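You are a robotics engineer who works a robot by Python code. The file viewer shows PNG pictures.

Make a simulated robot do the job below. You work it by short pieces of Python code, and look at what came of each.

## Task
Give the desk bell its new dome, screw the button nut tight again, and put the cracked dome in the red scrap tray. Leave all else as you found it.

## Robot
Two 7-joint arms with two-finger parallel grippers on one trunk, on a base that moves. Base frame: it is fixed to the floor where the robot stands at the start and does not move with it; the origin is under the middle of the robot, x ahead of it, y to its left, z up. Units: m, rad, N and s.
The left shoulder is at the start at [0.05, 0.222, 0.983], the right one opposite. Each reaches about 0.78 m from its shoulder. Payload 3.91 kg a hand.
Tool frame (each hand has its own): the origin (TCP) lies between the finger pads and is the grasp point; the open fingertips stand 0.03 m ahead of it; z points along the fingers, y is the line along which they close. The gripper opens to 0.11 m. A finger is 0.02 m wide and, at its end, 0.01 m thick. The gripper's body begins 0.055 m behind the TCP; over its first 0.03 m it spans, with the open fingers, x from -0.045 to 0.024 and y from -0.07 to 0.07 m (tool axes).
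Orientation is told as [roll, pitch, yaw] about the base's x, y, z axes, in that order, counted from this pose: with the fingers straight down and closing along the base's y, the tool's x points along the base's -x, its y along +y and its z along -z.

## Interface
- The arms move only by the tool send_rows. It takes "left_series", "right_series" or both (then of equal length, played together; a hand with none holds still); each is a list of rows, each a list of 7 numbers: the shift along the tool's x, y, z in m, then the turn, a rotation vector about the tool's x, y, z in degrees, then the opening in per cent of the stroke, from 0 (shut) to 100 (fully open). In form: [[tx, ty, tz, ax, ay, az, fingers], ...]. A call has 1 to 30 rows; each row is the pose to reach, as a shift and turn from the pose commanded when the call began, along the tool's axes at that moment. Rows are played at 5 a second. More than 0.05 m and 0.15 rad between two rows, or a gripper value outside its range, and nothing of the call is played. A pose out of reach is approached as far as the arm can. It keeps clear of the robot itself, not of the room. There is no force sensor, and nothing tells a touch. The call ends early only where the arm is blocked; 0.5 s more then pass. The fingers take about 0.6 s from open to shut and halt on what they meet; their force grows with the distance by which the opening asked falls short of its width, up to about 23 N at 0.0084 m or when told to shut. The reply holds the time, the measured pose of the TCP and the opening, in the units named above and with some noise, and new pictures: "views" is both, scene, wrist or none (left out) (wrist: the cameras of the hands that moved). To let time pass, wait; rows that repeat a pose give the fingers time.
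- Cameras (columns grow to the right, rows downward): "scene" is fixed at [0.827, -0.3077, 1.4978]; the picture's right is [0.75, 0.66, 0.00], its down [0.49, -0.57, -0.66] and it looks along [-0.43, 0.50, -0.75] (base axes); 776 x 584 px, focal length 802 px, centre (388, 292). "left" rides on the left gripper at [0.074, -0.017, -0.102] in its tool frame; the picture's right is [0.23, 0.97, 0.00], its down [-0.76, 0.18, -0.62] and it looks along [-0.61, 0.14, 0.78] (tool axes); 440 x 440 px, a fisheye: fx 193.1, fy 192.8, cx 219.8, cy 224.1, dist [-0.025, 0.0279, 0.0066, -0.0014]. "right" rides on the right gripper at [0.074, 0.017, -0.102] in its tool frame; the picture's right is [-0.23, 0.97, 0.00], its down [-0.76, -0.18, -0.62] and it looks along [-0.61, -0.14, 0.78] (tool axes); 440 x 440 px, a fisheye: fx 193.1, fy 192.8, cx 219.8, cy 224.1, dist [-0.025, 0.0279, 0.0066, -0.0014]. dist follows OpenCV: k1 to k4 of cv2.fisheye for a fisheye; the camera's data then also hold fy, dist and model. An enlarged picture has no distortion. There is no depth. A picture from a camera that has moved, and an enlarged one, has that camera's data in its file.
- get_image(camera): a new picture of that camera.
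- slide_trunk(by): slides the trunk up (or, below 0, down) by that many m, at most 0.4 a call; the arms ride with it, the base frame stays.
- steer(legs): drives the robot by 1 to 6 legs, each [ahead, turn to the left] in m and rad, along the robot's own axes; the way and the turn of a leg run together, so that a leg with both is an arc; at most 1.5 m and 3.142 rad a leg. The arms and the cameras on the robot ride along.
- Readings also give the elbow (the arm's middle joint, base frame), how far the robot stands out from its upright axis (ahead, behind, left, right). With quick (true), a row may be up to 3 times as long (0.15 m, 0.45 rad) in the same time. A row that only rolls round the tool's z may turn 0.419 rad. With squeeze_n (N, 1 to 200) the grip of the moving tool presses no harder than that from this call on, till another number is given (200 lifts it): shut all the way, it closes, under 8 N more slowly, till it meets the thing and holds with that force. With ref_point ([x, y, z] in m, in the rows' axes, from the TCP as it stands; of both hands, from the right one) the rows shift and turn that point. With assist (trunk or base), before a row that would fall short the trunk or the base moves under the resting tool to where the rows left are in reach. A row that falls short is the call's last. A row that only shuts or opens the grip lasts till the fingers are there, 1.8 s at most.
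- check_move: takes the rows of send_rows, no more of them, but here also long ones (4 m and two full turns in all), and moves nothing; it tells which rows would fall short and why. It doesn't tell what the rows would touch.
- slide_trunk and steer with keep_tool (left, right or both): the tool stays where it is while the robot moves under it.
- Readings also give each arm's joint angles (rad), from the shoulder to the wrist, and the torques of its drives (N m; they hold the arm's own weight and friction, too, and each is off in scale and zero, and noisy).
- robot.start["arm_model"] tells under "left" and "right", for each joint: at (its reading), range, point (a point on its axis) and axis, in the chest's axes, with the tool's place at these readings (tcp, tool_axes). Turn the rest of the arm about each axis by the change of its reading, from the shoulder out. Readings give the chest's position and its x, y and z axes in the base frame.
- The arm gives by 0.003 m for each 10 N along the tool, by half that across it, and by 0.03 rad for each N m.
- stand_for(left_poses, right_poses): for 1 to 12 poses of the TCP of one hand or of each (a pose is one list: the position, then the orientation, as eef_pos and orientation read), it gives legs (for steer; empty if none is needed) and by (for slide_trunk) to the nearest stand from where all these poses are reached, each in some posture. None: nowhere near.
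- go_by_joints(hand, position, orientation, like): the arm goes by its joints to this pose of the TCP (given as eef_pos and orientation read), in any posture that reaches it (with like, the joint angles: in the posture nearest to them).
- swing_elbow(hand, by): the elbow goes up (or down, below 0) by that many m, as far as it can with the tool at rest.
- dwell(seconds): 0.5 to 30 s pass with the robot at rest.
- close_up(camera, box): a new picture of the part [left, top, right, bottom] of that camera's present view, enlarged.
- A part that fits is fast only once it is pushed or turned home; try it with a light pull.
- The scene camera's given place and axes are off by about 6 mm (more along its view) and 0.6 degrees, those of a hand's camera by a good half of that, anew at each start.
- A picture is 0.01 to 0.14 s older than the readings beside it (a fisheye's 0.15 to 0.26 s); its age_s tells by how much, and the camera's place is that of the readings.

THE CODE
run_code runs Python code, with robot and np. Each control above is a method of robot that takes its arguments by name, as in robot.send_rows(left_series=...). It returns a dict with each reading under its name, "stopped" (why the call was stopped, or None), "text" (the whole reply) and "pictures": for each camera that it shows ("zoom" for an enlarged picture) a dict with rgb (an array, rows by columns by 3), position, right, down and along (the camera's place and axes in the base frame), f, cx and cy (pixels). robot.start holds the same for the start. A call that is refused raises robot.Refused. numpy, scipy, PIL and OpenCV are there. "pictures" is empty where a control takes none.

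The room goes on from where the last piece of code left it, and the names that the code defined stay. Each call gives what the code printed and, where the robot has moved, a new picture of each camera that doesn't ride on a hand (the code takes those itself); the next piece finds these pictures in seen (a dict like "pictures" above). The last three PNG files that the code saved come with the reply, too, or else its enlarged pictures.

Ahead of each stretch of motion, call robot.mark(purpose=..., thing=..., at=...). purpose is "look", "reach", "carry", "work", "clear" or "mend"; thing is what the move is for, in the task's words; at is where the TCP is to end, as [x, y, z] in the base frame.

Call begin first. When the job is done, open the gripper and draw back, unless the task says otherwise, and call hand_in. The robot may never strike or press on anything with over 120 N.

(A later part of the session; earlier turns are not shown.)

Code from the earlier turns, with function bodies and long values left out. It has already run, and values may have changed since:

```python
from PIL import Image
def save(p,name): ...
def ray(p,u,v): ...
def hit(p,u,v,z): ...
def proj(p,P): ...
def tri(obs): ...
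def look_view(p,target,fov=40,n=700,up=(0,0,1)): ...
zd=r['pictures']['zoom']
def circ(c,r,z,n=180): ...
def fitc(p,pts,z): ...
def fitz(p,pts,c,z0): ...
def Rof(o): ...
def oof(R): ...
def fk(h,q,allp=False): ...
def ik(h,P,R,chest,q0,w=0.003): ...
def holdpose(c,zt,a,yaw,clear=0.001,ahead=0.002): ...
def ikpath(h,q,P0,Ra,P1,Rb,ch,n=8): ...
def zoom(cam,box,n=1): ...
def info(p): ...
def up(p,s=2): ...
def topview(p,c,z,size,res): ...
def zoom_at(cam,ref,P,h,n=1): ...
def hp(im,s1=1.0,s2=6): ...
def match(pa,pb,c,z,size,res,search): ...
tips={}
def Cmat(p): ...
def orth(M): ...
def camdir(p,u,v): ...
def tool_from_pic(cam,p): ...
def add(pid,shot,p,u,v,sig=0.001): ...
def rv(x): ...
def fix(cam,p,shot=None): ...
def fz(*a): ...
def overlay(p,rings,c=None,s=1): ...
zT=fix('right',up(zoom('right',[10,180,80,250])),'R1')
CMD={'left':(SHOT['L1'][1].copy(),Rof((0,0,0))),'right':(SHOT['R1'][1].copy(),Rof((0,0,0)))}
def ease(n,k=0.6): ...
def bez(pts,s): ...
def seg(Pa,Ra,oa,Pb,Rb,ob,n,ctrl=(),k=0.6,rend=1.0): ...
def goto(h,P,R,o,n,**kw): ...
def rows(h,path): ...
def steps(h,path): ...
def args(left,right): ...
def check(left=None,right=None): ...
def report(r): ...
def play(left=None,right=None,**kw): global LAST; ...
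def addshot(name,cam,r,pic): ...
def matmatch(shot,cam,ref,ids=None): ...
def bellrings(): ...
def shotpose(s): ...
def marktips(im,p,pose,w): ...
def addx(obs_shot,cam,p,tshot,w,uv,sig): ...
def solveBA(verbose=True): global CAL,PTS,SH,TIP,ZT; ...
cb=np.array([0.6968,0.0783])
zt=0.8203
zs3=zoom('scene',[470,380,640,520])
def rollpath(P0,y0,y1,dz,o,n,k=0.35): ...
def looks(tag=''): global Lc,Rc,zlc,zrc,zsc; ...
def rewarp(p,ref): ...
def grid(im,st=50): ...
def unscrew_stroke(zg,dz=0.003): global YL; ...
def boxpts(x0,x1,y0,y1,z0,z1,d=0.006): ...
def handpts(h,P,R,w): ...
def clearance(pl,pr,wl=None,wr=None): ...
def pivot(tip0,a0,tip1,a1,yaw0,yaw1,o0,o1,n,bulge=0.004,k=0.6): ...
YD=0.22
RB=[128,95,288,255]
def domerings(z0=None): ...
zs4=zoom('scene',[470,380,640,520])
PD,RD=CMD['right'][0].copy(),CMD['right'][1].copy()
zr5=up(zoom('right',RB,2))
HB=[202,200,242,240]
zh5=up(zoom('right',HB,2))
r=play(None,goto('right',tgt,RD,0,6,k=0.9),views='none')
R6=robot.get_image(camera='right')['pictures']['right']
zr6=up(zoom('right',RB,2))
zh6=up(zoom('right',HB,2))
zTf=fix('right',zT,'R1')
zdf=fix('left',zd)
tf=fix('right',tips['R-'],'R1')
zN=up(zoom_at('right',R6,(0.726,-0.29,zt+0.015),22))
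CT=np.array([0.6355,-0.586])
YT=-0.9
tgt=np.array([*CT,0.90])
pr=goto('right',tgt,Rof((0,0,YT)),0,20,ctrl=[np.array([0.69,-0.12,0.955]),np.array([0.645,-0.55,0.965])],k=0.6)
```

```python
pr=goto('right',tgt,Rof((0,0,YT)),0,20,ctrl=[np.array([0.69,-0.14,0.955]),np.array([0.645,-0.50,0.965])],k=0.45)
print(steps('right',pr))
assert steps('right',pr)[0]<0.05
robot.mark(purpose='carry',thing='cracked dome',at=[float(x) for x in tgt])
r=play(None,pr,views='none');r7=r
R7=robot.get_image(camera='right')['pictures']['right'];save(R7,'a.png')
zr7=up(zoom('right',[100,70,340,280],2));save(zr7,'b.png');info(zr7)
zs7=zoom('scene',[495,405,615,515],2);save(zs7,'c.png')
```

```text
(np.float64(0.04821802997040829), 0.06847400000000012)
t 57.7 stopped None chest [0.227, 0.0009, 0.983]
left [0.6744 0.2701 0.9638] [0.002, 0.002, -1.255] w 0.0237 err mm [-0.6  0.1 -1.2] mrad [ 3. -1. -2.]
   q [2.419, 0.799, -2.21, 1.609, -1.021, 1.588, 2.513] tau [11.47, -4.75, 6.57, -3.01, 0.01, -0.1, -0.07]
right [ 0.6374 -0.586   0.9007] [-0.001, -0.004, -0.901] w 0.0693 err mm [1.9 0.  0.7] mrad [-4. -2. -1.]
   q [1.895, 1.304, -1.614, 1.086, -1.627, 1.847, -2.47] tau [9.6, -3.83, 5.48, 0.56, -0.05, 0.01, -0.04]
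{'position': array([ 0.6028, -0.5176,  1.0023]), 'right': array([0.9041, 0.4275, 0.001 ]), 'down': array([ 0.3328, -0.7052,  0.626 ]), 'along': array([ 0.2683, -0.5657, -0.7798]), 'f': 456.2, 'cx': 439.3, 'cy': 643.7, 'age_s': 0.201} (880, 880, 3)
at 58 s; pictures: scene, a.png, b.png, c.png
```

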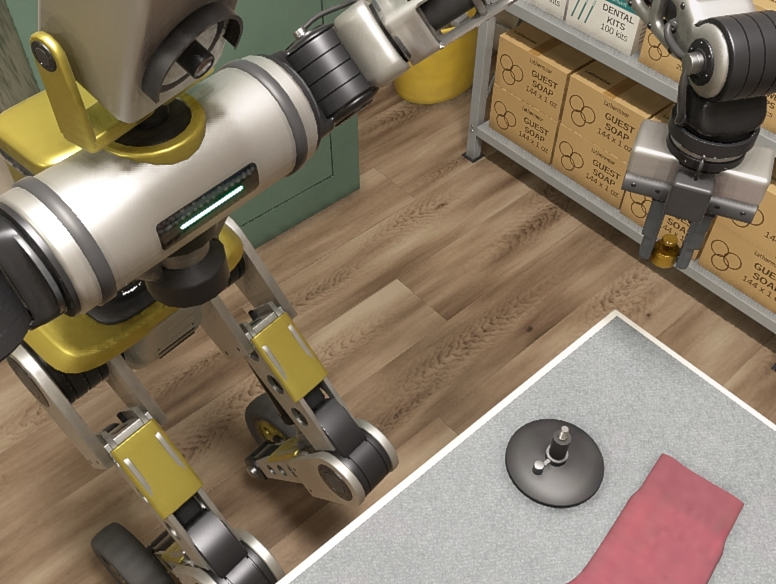

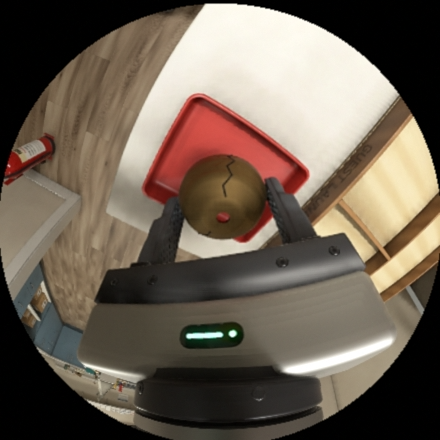

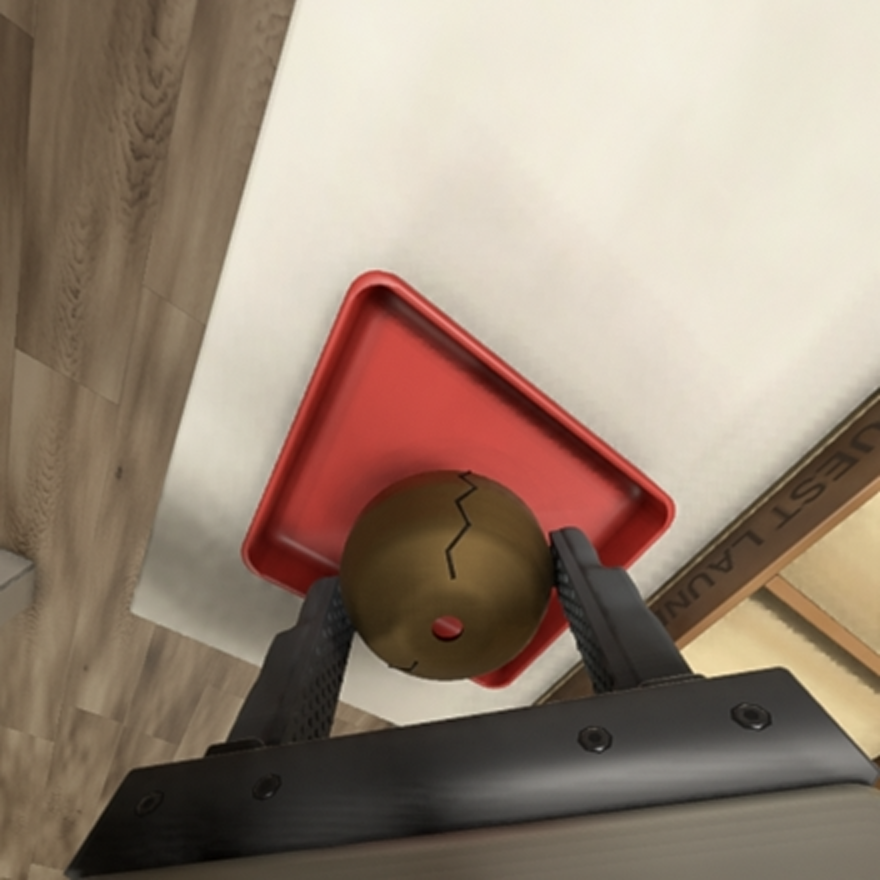

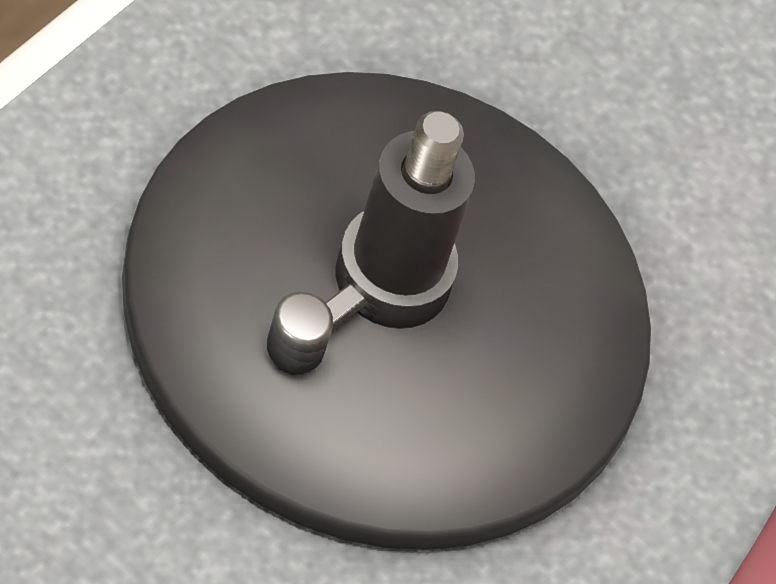

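```python
z7=fix('right',zr7)
pairs=[((432,328),(374,276)),((157,355),(245,556)),((702,600),(672,511)),((478,614),(498,685))]
C=[]
for a,b in pairs:
    X,e=tri([(zTf,*a),(z7,*b)]);print(X,e);C.append(hit(z7,*b,zt+0.026))
print(np.array(C),np.mean(C,0))
print('floor',tri([(zTf,268,347),(z7,282,538)]))
print('table corner',hit(z7,132,612,zt))
print('stud',hit(fix('scene',zs7),440,127,zt+0.061))
```

```text
[ 0.581  -0.5224  0.8463] [0.0015278940498969042, 0.0015278940498965761]
[ 0.5664 -0.6225  0.8485] [0.0008503656754447627, 0.0008503656754448131]
[ 0.7025 -0.5379  0.8504] [0.0008713855145062303, 0.0008713855145060035]
[ 0.6876 -0.6374  0.8515] [0.00019519850194190492, 0.00019519850194187836]
[[ 0.5825 -0.5222  0.8463]
 [ 0.5668 -0.6236  0.8463]
 [ 0.7041 -0.5384  0.8463]
 [ 0.6904 -0.6413  0.8463]] [ 0.636  -0.5814  0.8463]
floor (array([ 0.5749, -0.6216,  0.8265]), [0.0005058789987162638, 0.0005058789987159137])
table corner [ 0.5171 -0.6958  0.8203]
stud [0.6968 0.0781 0.8813]
at 58 s; pictures: none, as the robot has not moved
```

```python
tgt=np.array([0.634,-0.5812,0.8555]);RT=CMD['right'][1]
robot.mark(purpose='carry',thing='cracked dome',at=[float(x) for x in tgt])
r=play(None,goto('right',tgt,RT,0,5,k=0.9),views='none')
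z=up(zoom('right',RB,1));save(z,'a.png')
CN=np.array([0.727,-0.286]);YN=0.0
hov=np.array([*CN,0.897])
robot.mark(purpose='clear',thing='cracked dome',at=[float(x) for x in tgt+[0,0,0.05]])
r=play(None,[(tgt,RT,74)],views='none')
z=up(zoom('right',RB,1));save(z,'b.png')
```

```text
t 59.0 stopped None chest [0.2269, 0.0009, 0.983]
left [0.6744 0.2701 0.9639] [0.002, 0.002, -1.255] w 0.0237 err mm [-0.6  0.1 -1.1] mrad [ 3. -1. -2.]
   q [2.419, 0.799, -2.21, 1.609, -1.021, 1.588, 2.513] tau [11.32, -4.53, 6.53, -2.99, 0.04, -0.12, -0.05]
right [ 0.6346 -0.5812  0.8561] [0.0, -0.002, -0.899] w 0.0693 err mm [0.6 0.  0.6] mrad [-2. -1.  1.]
   q [1.794, 1.353, -1.634, 1.171, -1.59, 1.731, -2.428] tau [8.94, -2.13, 6.17, 0.2, 0.07, -0.1, -0.02]
t 59.6 stopped None chest [0.2269, 0.0009, 0.983]
left [0.6744 0.2702 0.9638] [0.002, 0.002, -1.255] w 0.0237 err mm [-0.6  0.2 -1.2] mrad [ 3. -1. -2.]
   q [2.419, 0.799, -2.21, 1.609, -1.021, 1.588, 2.513] tau [11.37, -4.67, 6.54, -2.86, 0.01, -0.08, -0.05]
right [ 0.6342 -0.5815  0.8561] [0.0, -0.002, -0.899] w 0.0817 err mm [ 0.2 -0.3  0.6] mrad [-2. -1.  1.]
   q [1.794, 1.354, -1.632, 1.171, -1.59, 1.731, -2.428] tau [8.39, -2.92, 5.98, 0.22, -0.04, -0.04, -0.04]
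at 60 s; pictures: scene, a.png, b.png
```

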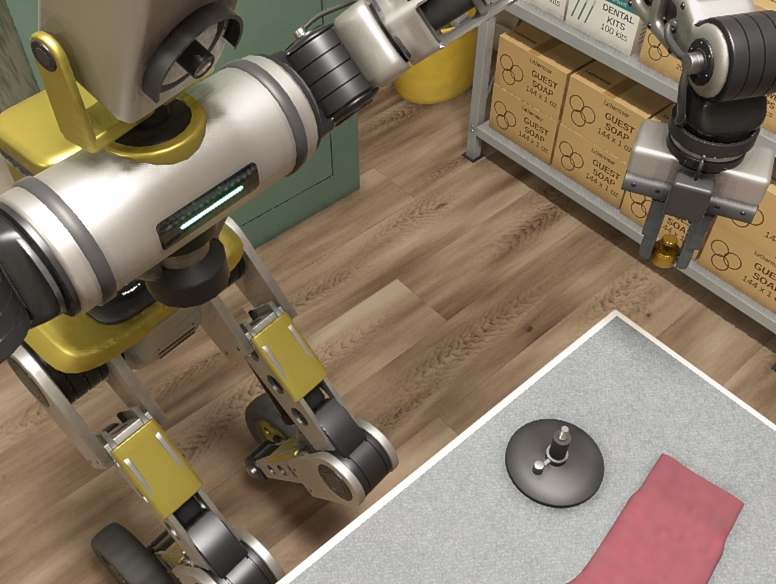

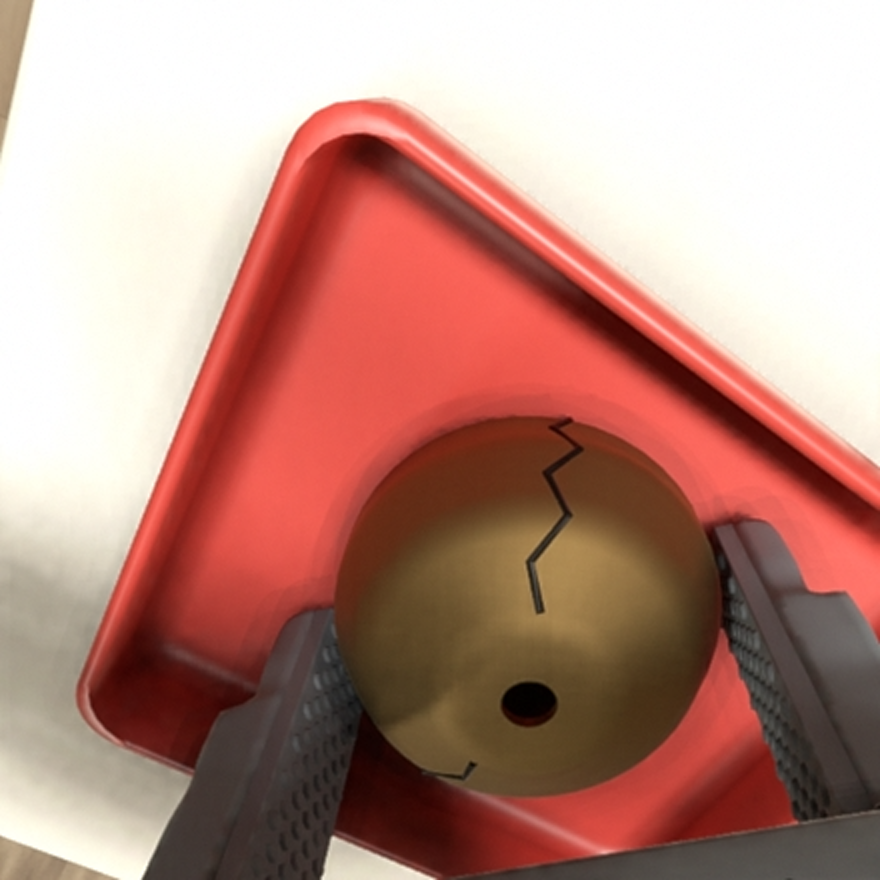

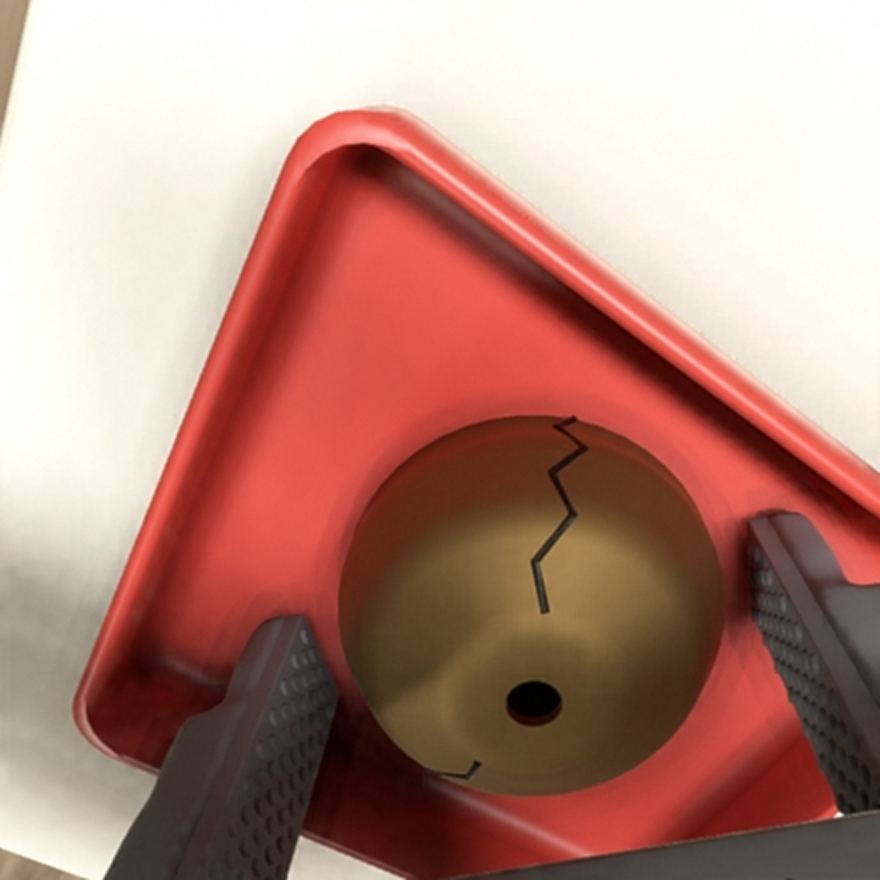

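```python
def spline(pts,n,k=0.5):
    S=np.linspace(0,1,400);X=np.array([bez(pts,s) for s in S]);L=np.r_[0,np.cumsum(np.linalg.norm(np.diff(X,axis=0),axis=1))]
    return [np.array([np.interp(s*L[-1],L,X[:,i]) for i in range(3)]) for s in ease(n,k)]
P0=CMD['right'][0].copy()
pts=[P0+[0,0,0.015],P0+[0,0,0.038]]+spline([P0+[0,0,0.038],P0+[0,0,0.085],np.array([0.69,-0.40,0.945]),hov+[0,0,0.045],hov],11,k=0.45)
fr=np.r_[0,0,ease(11,0.6)]
pr=[(P,Rof((0,0,YT+(YN-YT)*s)),74+(82-74)*min(1,2*s)) for P,s in zip(pts,fr)]
print(np.array(pts));check(None,pr)
assert steps('right',pr)[0]<0.05 and steps('right',pr)[1]<0.15
robot.mark(purpose='reach',thing='new dome',at=[float(x) for x in hov])
r=play(None,pr,views='none');r8=r
R8=robot.get_image(camera='right')['pictures']['right'];save(R8,'a.png')
zr8=up(zoom('right',RB,2));z8=fix('right',zr8)
Image.fromarray(overlay(z8,domerings(zt+0.0003),c=CN)).save('b.png')
```

```text
[[ 0.634  -0.5812  0.8705]
 [ 0.634  -0.5812  0.8935]
 [ 0.6371 -0.5711  0.91  ]
 [ 0.6443 -0.548   0.921 ]
 [ 0.6534 -0.5189  0.9284]
 [ 0.6637 -0.4859  0.9332]
 [ 0.6747 -0.4508  0.936 ]
 [ 0.686  -0.4149  0.9369]
 [ 0.6971 -0.3797  0.9358]
 [ 0.7076 -0.3467  0.9324]
 [ 0.7169 -0.3174  0.926 ]
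 [ 0.7242 -0.2947  0.9145]
 [ 0.727  -0.286   0.897 ]]
right 13 rows, steps [0.038 0.106]
every row is in reach
t 62.8 stopped None chest [0.2267, 0.0008, 0.981]
left [0.6744 0.2701 0.9639] [0.002, 0.002, -1.255] w 0.0237 err mm [-0.6  0.1 -1.1] mrad [ 3. -1. -2.]
   q [2.421, 0.798, -2.208, 1.606, -1.019, 1.592, 2.512] tau [11.43, -4.43, 6.52, -2.95, 0.01, -0.12, -0.06]
right [ 0.7273 -0.2863  0.8974] [-0.004, -0.002, 0.001] w 0.0894 err mm [ 0.3 -0.3  0.4] mrad [-4. -2.  1.]
   q [1.829, 0.836, -1.609, 1.433, -1.424, 1.749, -2.536] tau [13.11, -0.14, 6.35, -0.75, 0.05, -0.07, -0.08]
at 63 s; pictures: scene, a.png, b.png
```

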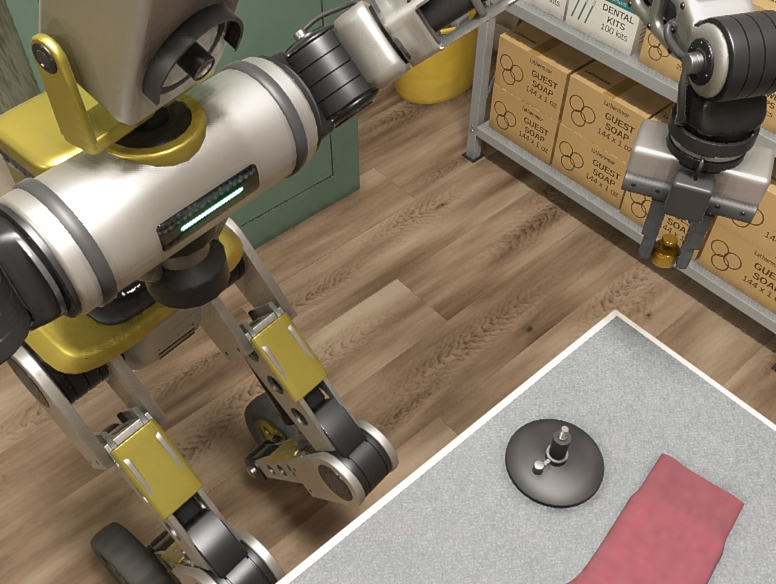

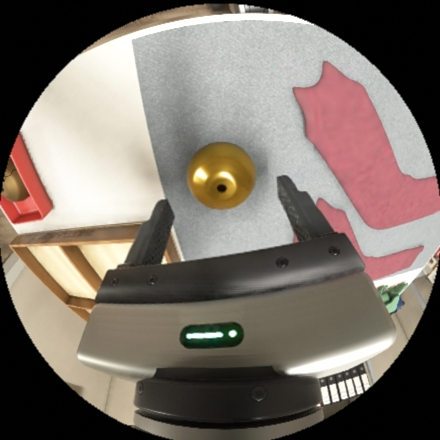

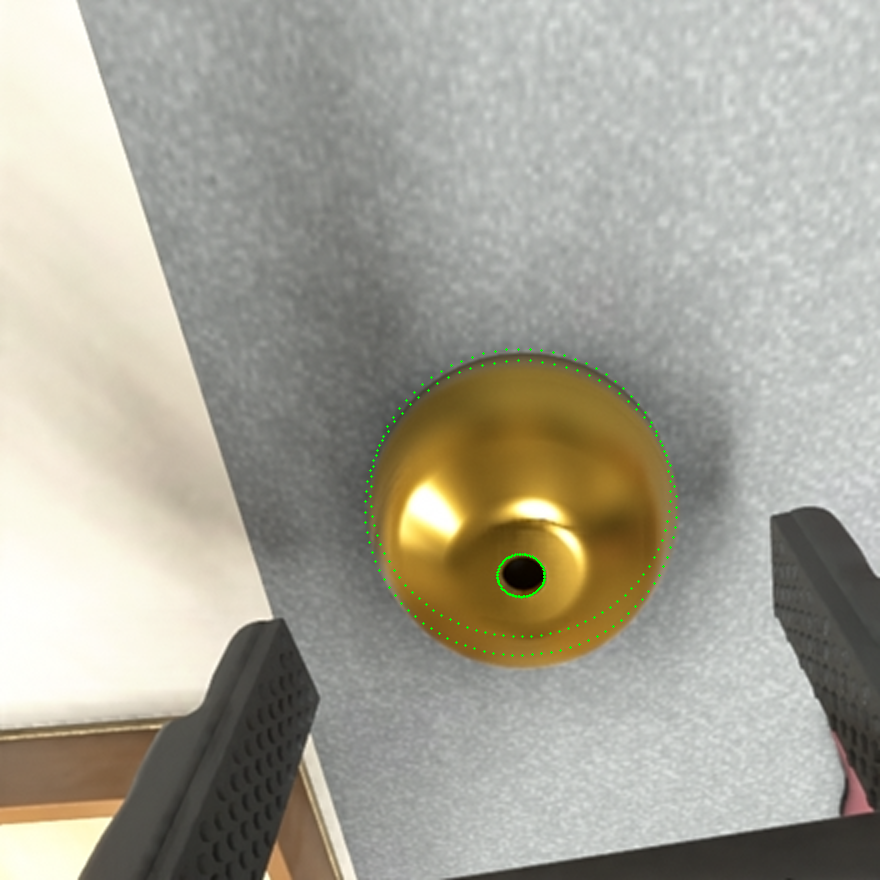

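```python
tgt=np.array([0.7272,-0.2858,0.8526]);RN=CMD['right'][1]
robot.mark(purpose='reach',thing='new dome',at=[float(x) for x in tgt])
pr=goto('right',tgt,RN,76,4,k=0.8)+[(tgt,RN,0)]
r=play(None,pr,views='none',squeeze_n=14);r9=r
zr9=up(zoom('right',RB,2));zh9=up(zoom('right',HB,2))
Image.fromarray(((zr9['rgb'].astype(int)+zr6['rgb'])//2).astype('uint8')).save('a.png')
Image.fromarray(np.hstack([grid(zh6['rgb']),grid(zh9['rgb'])])).save('b.png')
```

```text
t 64.9 stopped None chest [0.2267, 0.0008, 0.981]
left [0.6744 0.2701 0.9639] [0.002, 0.002, -1.255] w 0.0237 err mm [-0.6  0.1 -1.1] mrad [ 3. -1. -2.]
   q [2.421, 0.798, -2.208, 1.606, -1.019, 1.592, 2.512] tau [11.41, -4.65, 6.46, -2.99, -0.01, -0.13, -0.06]
right [ 0.7284 -0.2865  0.8524] [-0.004, 0.0, 0.001] w 0.068 err mm [ 1.2 -0.7 -0.2] mrad [-4. -0.  1.]
   q [1.747, 0.86, -1.628, 1.475, -1.468, 1.66, -2.525] tau [12.99, -0.45, 6.42, -0.61, -0.08, -0.05, -0.03]
at 65 s; pictures: scene, a.png, b.png
```

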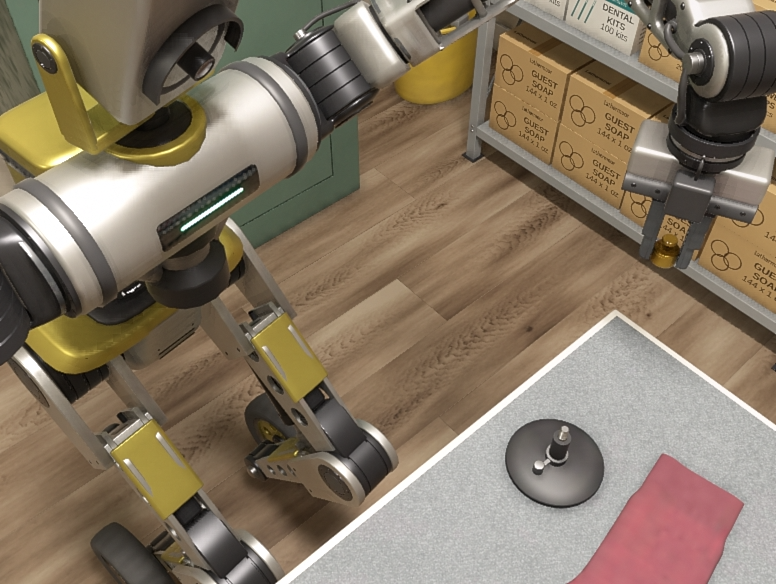

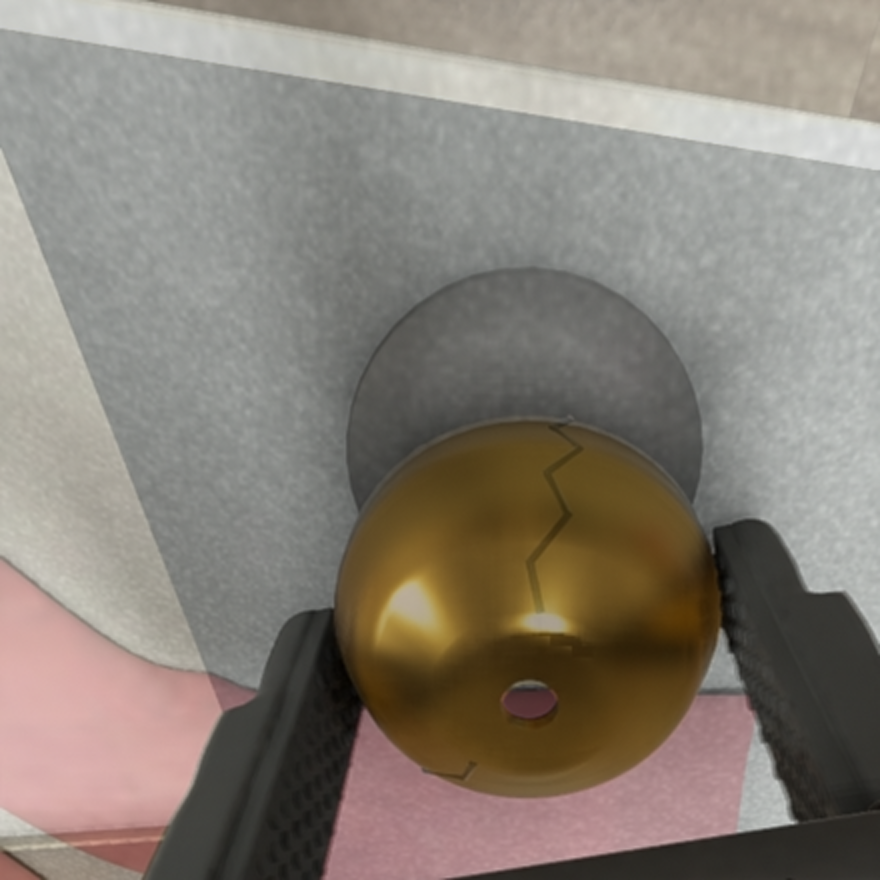

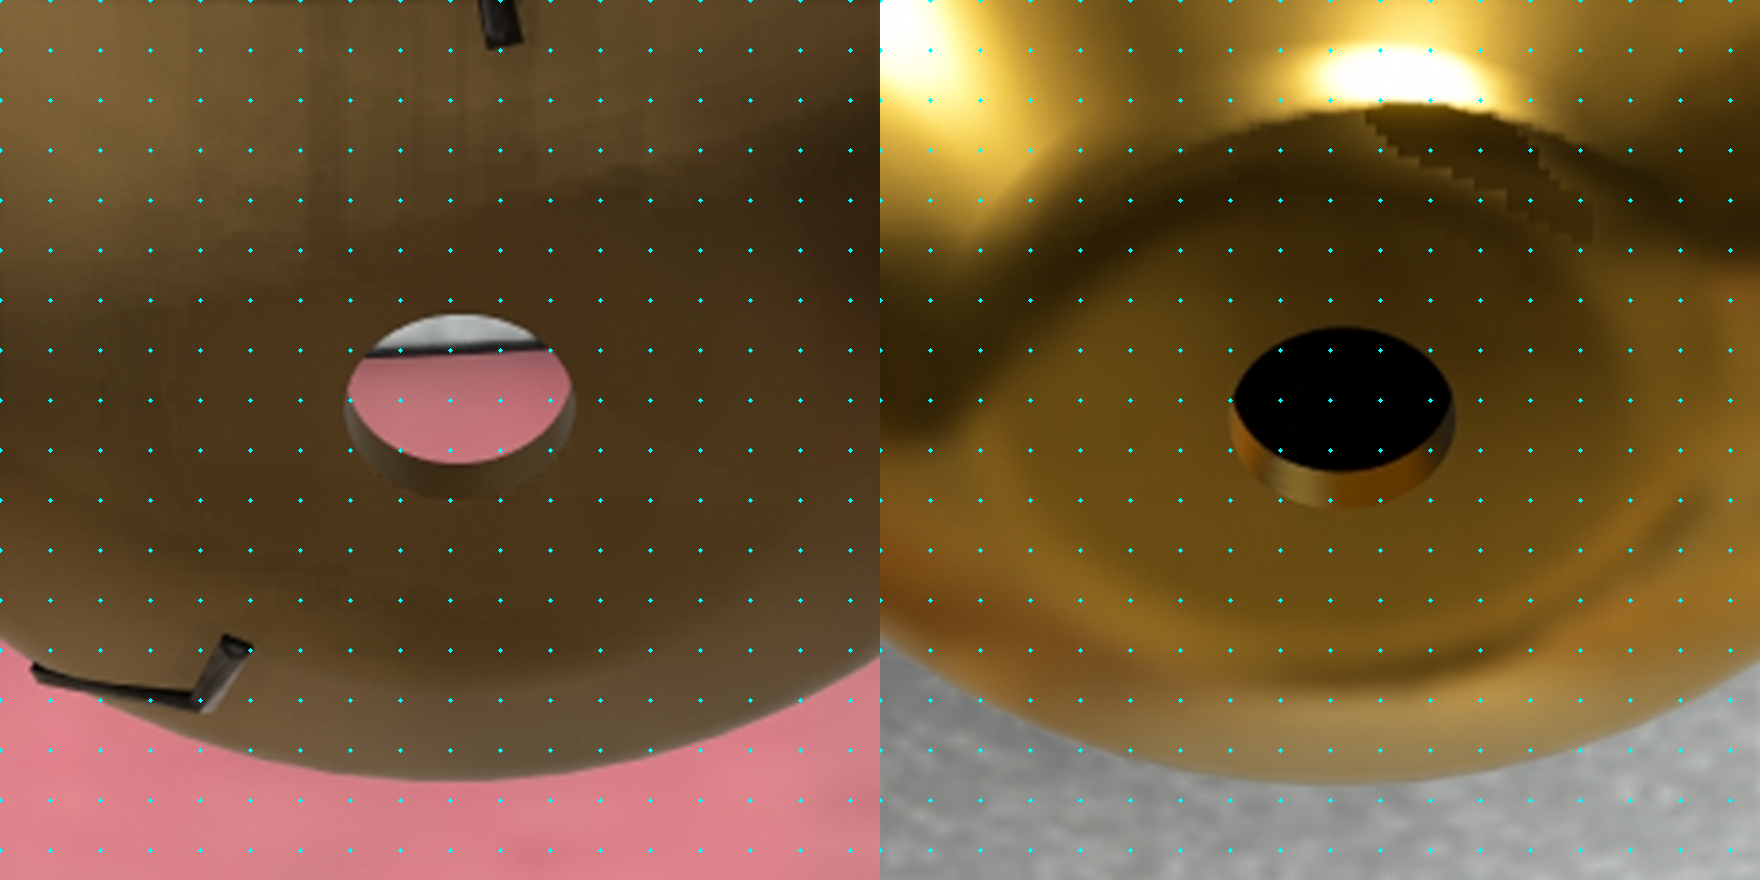

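```python
P0=CMD['right'][0].copy()
end=PD+[0,0,0.0165]
top=PD+[0,0,0.052]
pts=spline([P0,P0+[0,0,0.09],np.array([0.705,-0.05,0.965]),top+[0,0,0.05],top],15,k=0.5)+[PD+[0,0,0.036],PD+[0,0,0.023],end]
fr=np.r_[ease(15,0.6),1,1,1]
pr=[(P,Rof((0,0,YN+(YD-YN)*s)),0) for P,s in zip(pts,fr)]
for P in pts: print(P.round(3),'d',round(np.linalg.norm(P[:2]-cb),3),'rim h',round(P[2]-0.0325-zt,3))
check(None,pr)
```

```text
[ 0.727 -0.283  0.869] d 0.362 rim h 0.016
[ 0.726 -0.271  0.887] d 0.351 rim h 0.034
[ 0.724 -0.252  0.903] d 0.331 rim h 0.05
[ 0.722 -0.226  0.916] d 0.306 rim h 0.064
[ 0.719 -0.197  0.928] d 0.276 rim h 0.075
[ 0.716 -0.165  0.937] d 0.244 rim h 0.084
[ 0.713 -0.132  0.944] d 0.211 rim h 0.091
[ 0.711 -0.098  0.949] d 0.176 rim h 0.097
[ 0.708 -0.063  0.953] d 0.142 rim h 0.1
[ 0.705 -0.03   0.955] d 0.109 rim h 0.102
[0.703 0.001 0.955] d 0.078 rim h 0.102
[0.7   0.03  0.952] d 0.049 rim h 0.1
[0.698 0.054 0.947] d 0.024 rim h 0.094
[0.697 0.072 0.936] d 0.006 rim h 0.083
[0.697 0.078 0.921] d 0.0 rim h 0.068
[0.697 0.078 0.905] d 0.0 rim h 0.052
[0.697 0.078 0.892] d 0.0 rim h 0.039
[0.697 0.078 0.885] d 0.0 rim h 0.032
right 18 rows, steps [0.035 0.019]
every row is in reach
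at 65 s; pictures: scene
```

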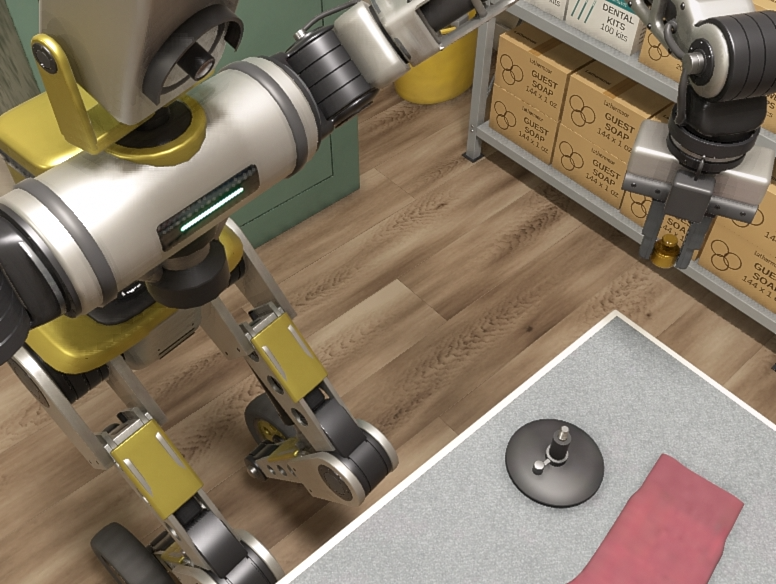

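```python
robot.mark(purpose='carry',thing='new dome',at=[float(x) for x in end])
r=play(None,pr,views='none')
import time;time.sleep(0.5)
R10=robot.get_image(camera='right')['pictures']['right'];print(tool_from_pic('right',R10)[0])
zr10=up(zoom('right',RB,2));zh10=up(zoom('right',HB,2));save(zr10,'a.png')
Image.fromarray(np.hstack([grid(zh5['rgb']),grid((255*(zh10['rgb']/255.)**0.7).astype('uint8'))])).save('b.png')
zs10=zoom('scene',[470,380,640,520],2);save(zs10,'c.png')
```

```text
t 69.0 stopped None chest [0.2271, 0.0013, 0.9823]
left [0.6744 0.2702 0.9638] [0.002, 0.002, -1.255] w 0.0237 err mm [-0.6  0.2 -1.2] mrad [ 3. -1. -2.]
   q [2.419, 0.799, -2.211, 1.611, -1.023, 1.587, 2.515] tau [11.43, -4.43, 6.45, -3.03, 0.0, -0.12, -0.05]
right [0.6977 0.0793 0.8859] [0.0, -0.003, 0.22] w 0.0679 err mm [0.9 1.  0.6] mrad [ 1. -3.  0.]
   q [1.789, -0.087, -1.574, 1.065, -1.372, 1.656, -2.203] tau [15.02, 2.55, 5.81, -1.03, 0.0, -0.01, 0.0]
[0.6971 0.0792 0.8869]
at 69 s; pictures: scene, a.png, b.png, c.png
```

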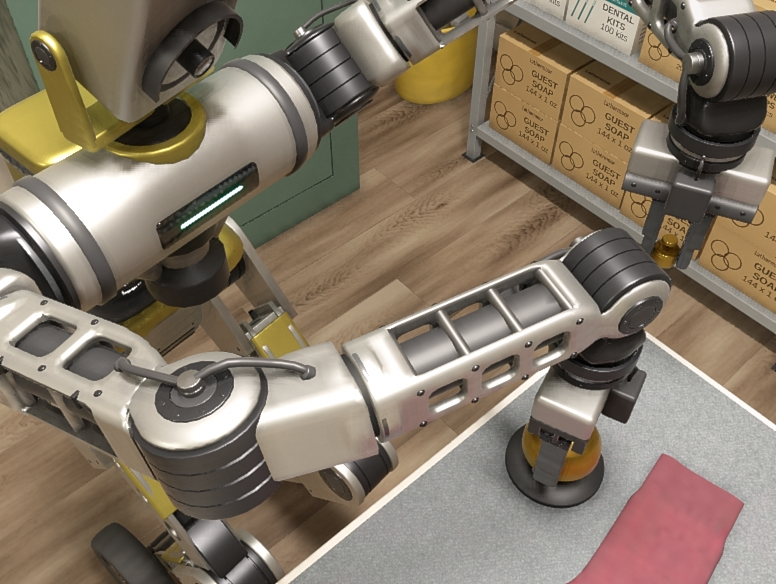

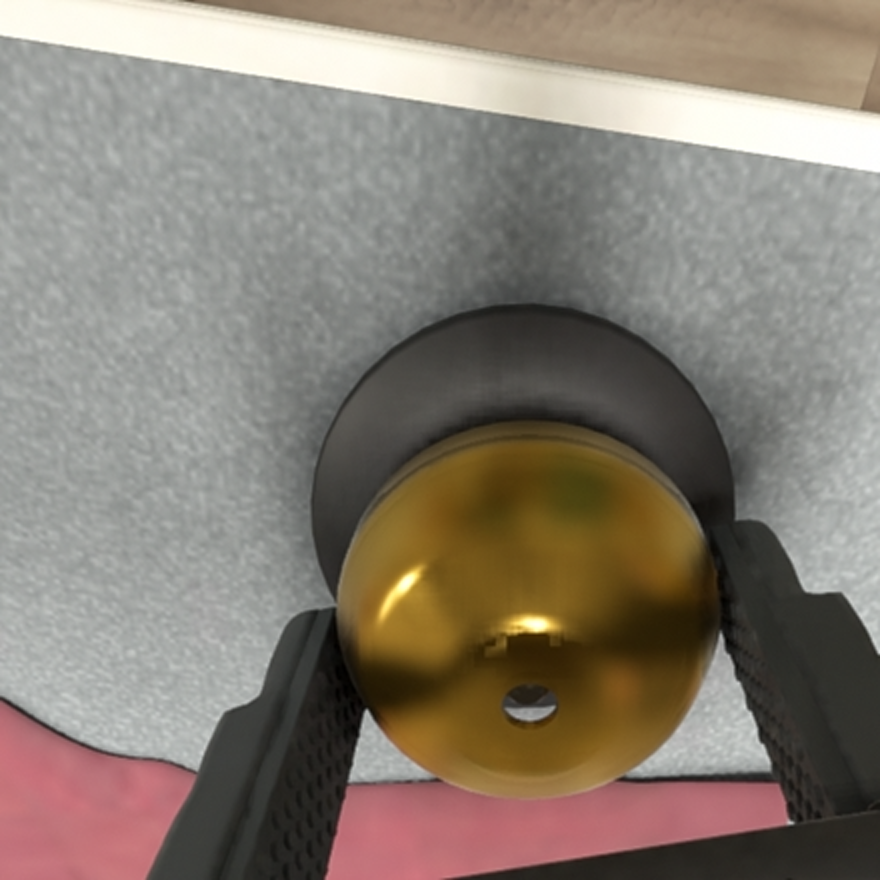

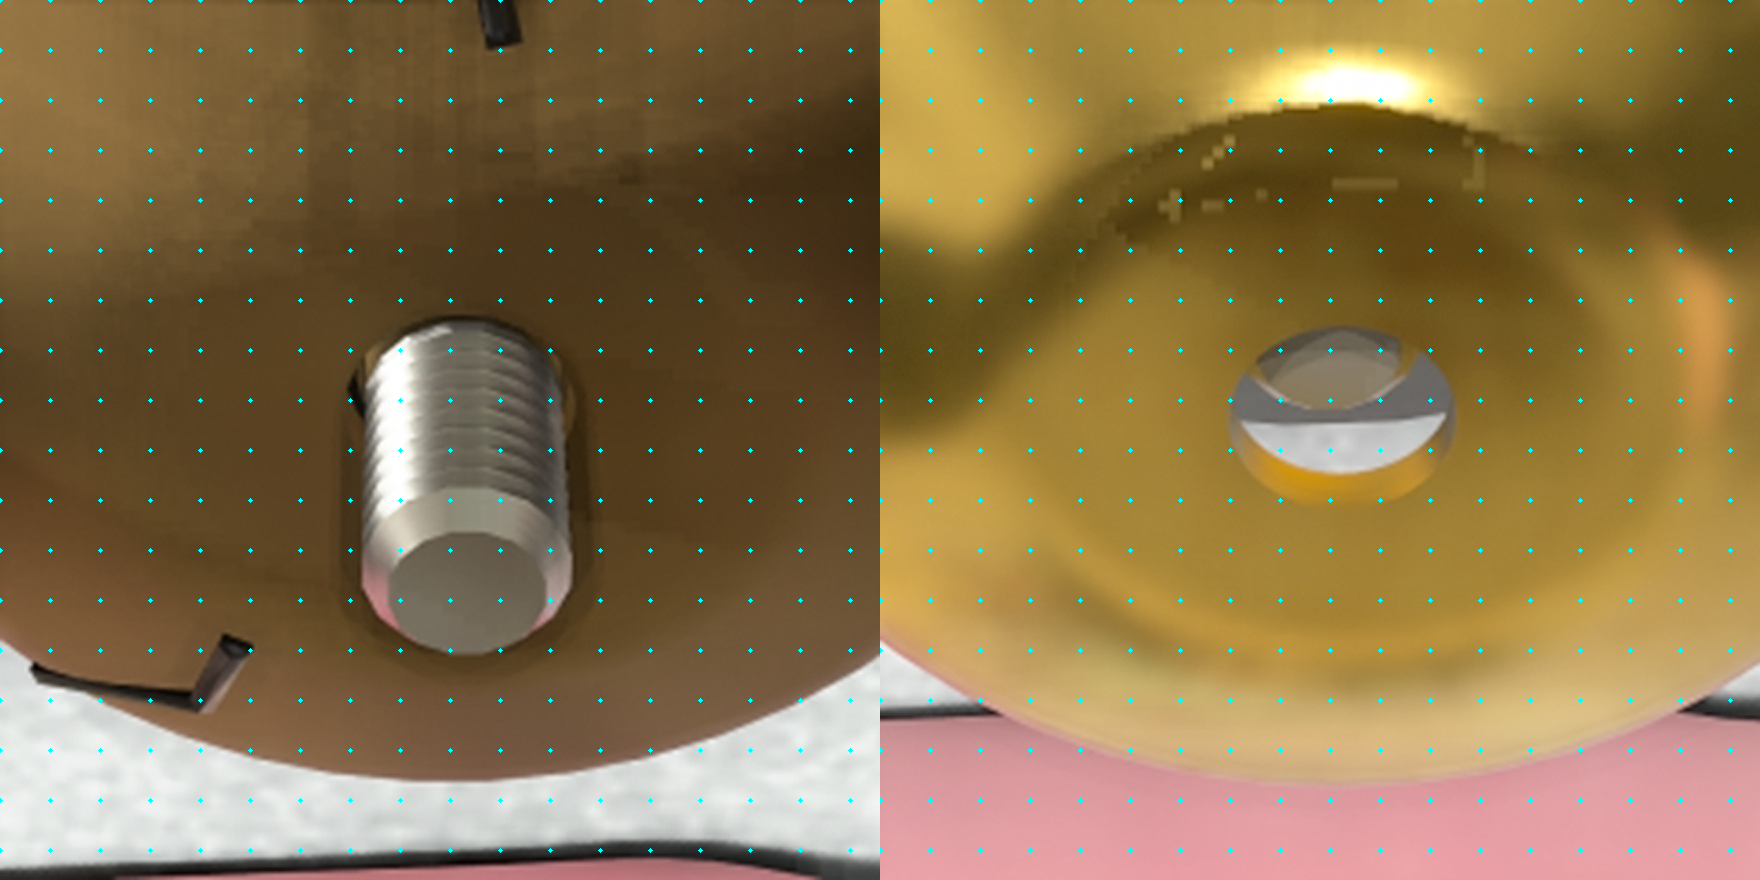

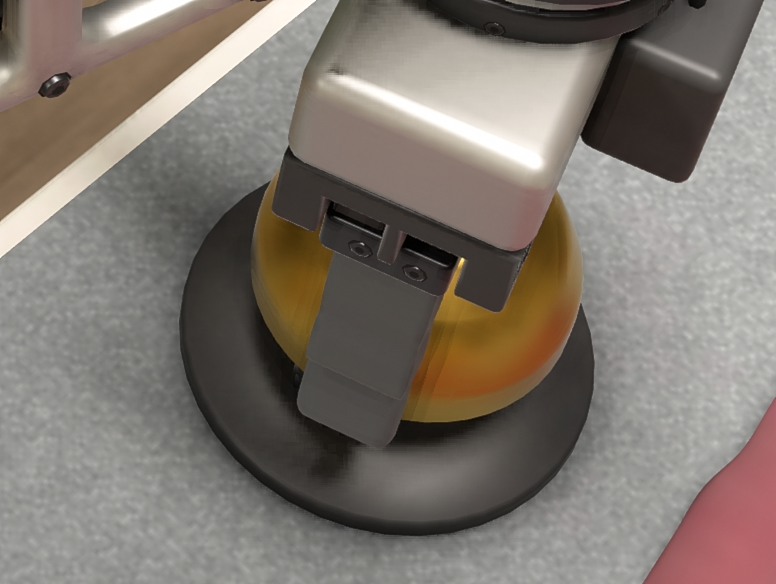

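```python
I0=(np.zeros(3),np.eye(3))
def toolhit(cam,p,u,v,z): return hit(fix(cam,p,I0),u,v,z)
print('old stud',toolhit('right',zh5,467,593,0.8700-0.8813),'old hole',toolhit('right',zh6,460,406,0.8700-0.8703))
for dz in(-0.001,0,0.001):
    h=toolhit('right',zh10,462,416,-0.001+dz);print('new hole',h)
s_far=toolhit('right',zh10,451,409,0.8864-0.8813);print('stud far edge',s_far)
a=toolhit('right',zh5,467,654,0.87-0.8813);b=toolhit('right',zh5,467,593,0.87-0.8813);print('edge-centre',a-b,'stud centre now',s_far-(a-b))
f10=fix('scene',zs10)
pts_=[(252,265),(262,305),(285,345),(420,419),(460,421),(510,405),(555,365),(578,315)]
for h in(0.032,0.033,0.034): print(h,fitc(f10,pts_,zt+h))
f5=fix('scene',zs3)
print('old dome',fitc(fix('scene',zs4),[(240,300),(250,340),(272,378),(390,452),(430,455),(480,442),(530,405),(558,350)],zt+0.0165))
```

```text
old stud [ 0.0002 -0.0001 -0.0113] old hole [ 0.0009 -0.     -0.0003]
new hole [ 0.0016  0.0002 -0.002 ]
new hole [ 0.0009  0.     -0.001 ]
new hole [ 0.0002 -0.0001  0.    ]
stud far edge [-0.0031 -0.0012  0.0051]
edge-centre [-0.003  -0.0006 -0.    ] stud centre now [-0.0001 -0.0006  0.0051]
0.032 (array([0.6982, 0.0794, 0.0351]), np.float64(0.0004006291639290574))
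0.033 (array([0.6984, 0.0788, 0.0351]), np.float64(0.00040000664041812267))
0.034 (array([0.6986, 0.0782, 0.035 ]), np.float64(0.0003993841169177628))
old dome (array([0.6976, 0.0786, 0.0347]), np.float64(0.00044334433405248536))
at 69 s; pictures: none, as the robot has not moved
```

```python
tgt=PD+RD@np.array([-0.0001,-0.0006,0])+[0,0,-0.0008]
P0=CMD['right'][0]
pr=[(np.r_[tgt[:2],P0[2]+(tgt[2]-P0[2])*s],RD,0) for s in (0.12,0.3,0.6,0.87,1.0)]
robot.mark(purpose='carry',thing='new dome',at=[float(x) for x in tgt])
r=play(None,pr,views='none');time.sleep(0.5)
zr11=up(zoom('right',RB,2));zh11=up(zoom('right',HB,2));save(zr11,'a.png')
Image.fromarray(np.hstack([grid(zh5['rgb']),grid(zh11['rgb'])])).save('b.png')
zs11=zoom('scene',[470,380,640,520],2);save(zs11,'c.png')
```

```text
t 70.1 stopped None chest [0.2267, 0.0012, 0.9824]
left [0.674  0.27   0.9642] [0.004, 0.002, -1.255] w 0.0237 err mm [-1.   0.  -0.8] mrad [ 3. -3. -2.]
   q [2.419, 0.799, -2.211, 1.611, -1.023, 1.587, 2.515] tau [11.2, -4.3, 6.48, -2.74, -0.03, -0.19, -0.04]
right [0.6976 0.0776 0.8727] [0.0, -0.005, 0.22] w 0.0679 err mm [ 0.6 -0.1  4.7] mrad [ 1. -5. -0.]
   q [1.766, -0.079, -1.587, 1.086, -1.388, 1.63, -2.194] tau [11.2, 1.69, 4.14, -0.51, -0.11, -0.24, -0.01]
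at 70 s; pictures: scene, a.png, b.png, c.png
```

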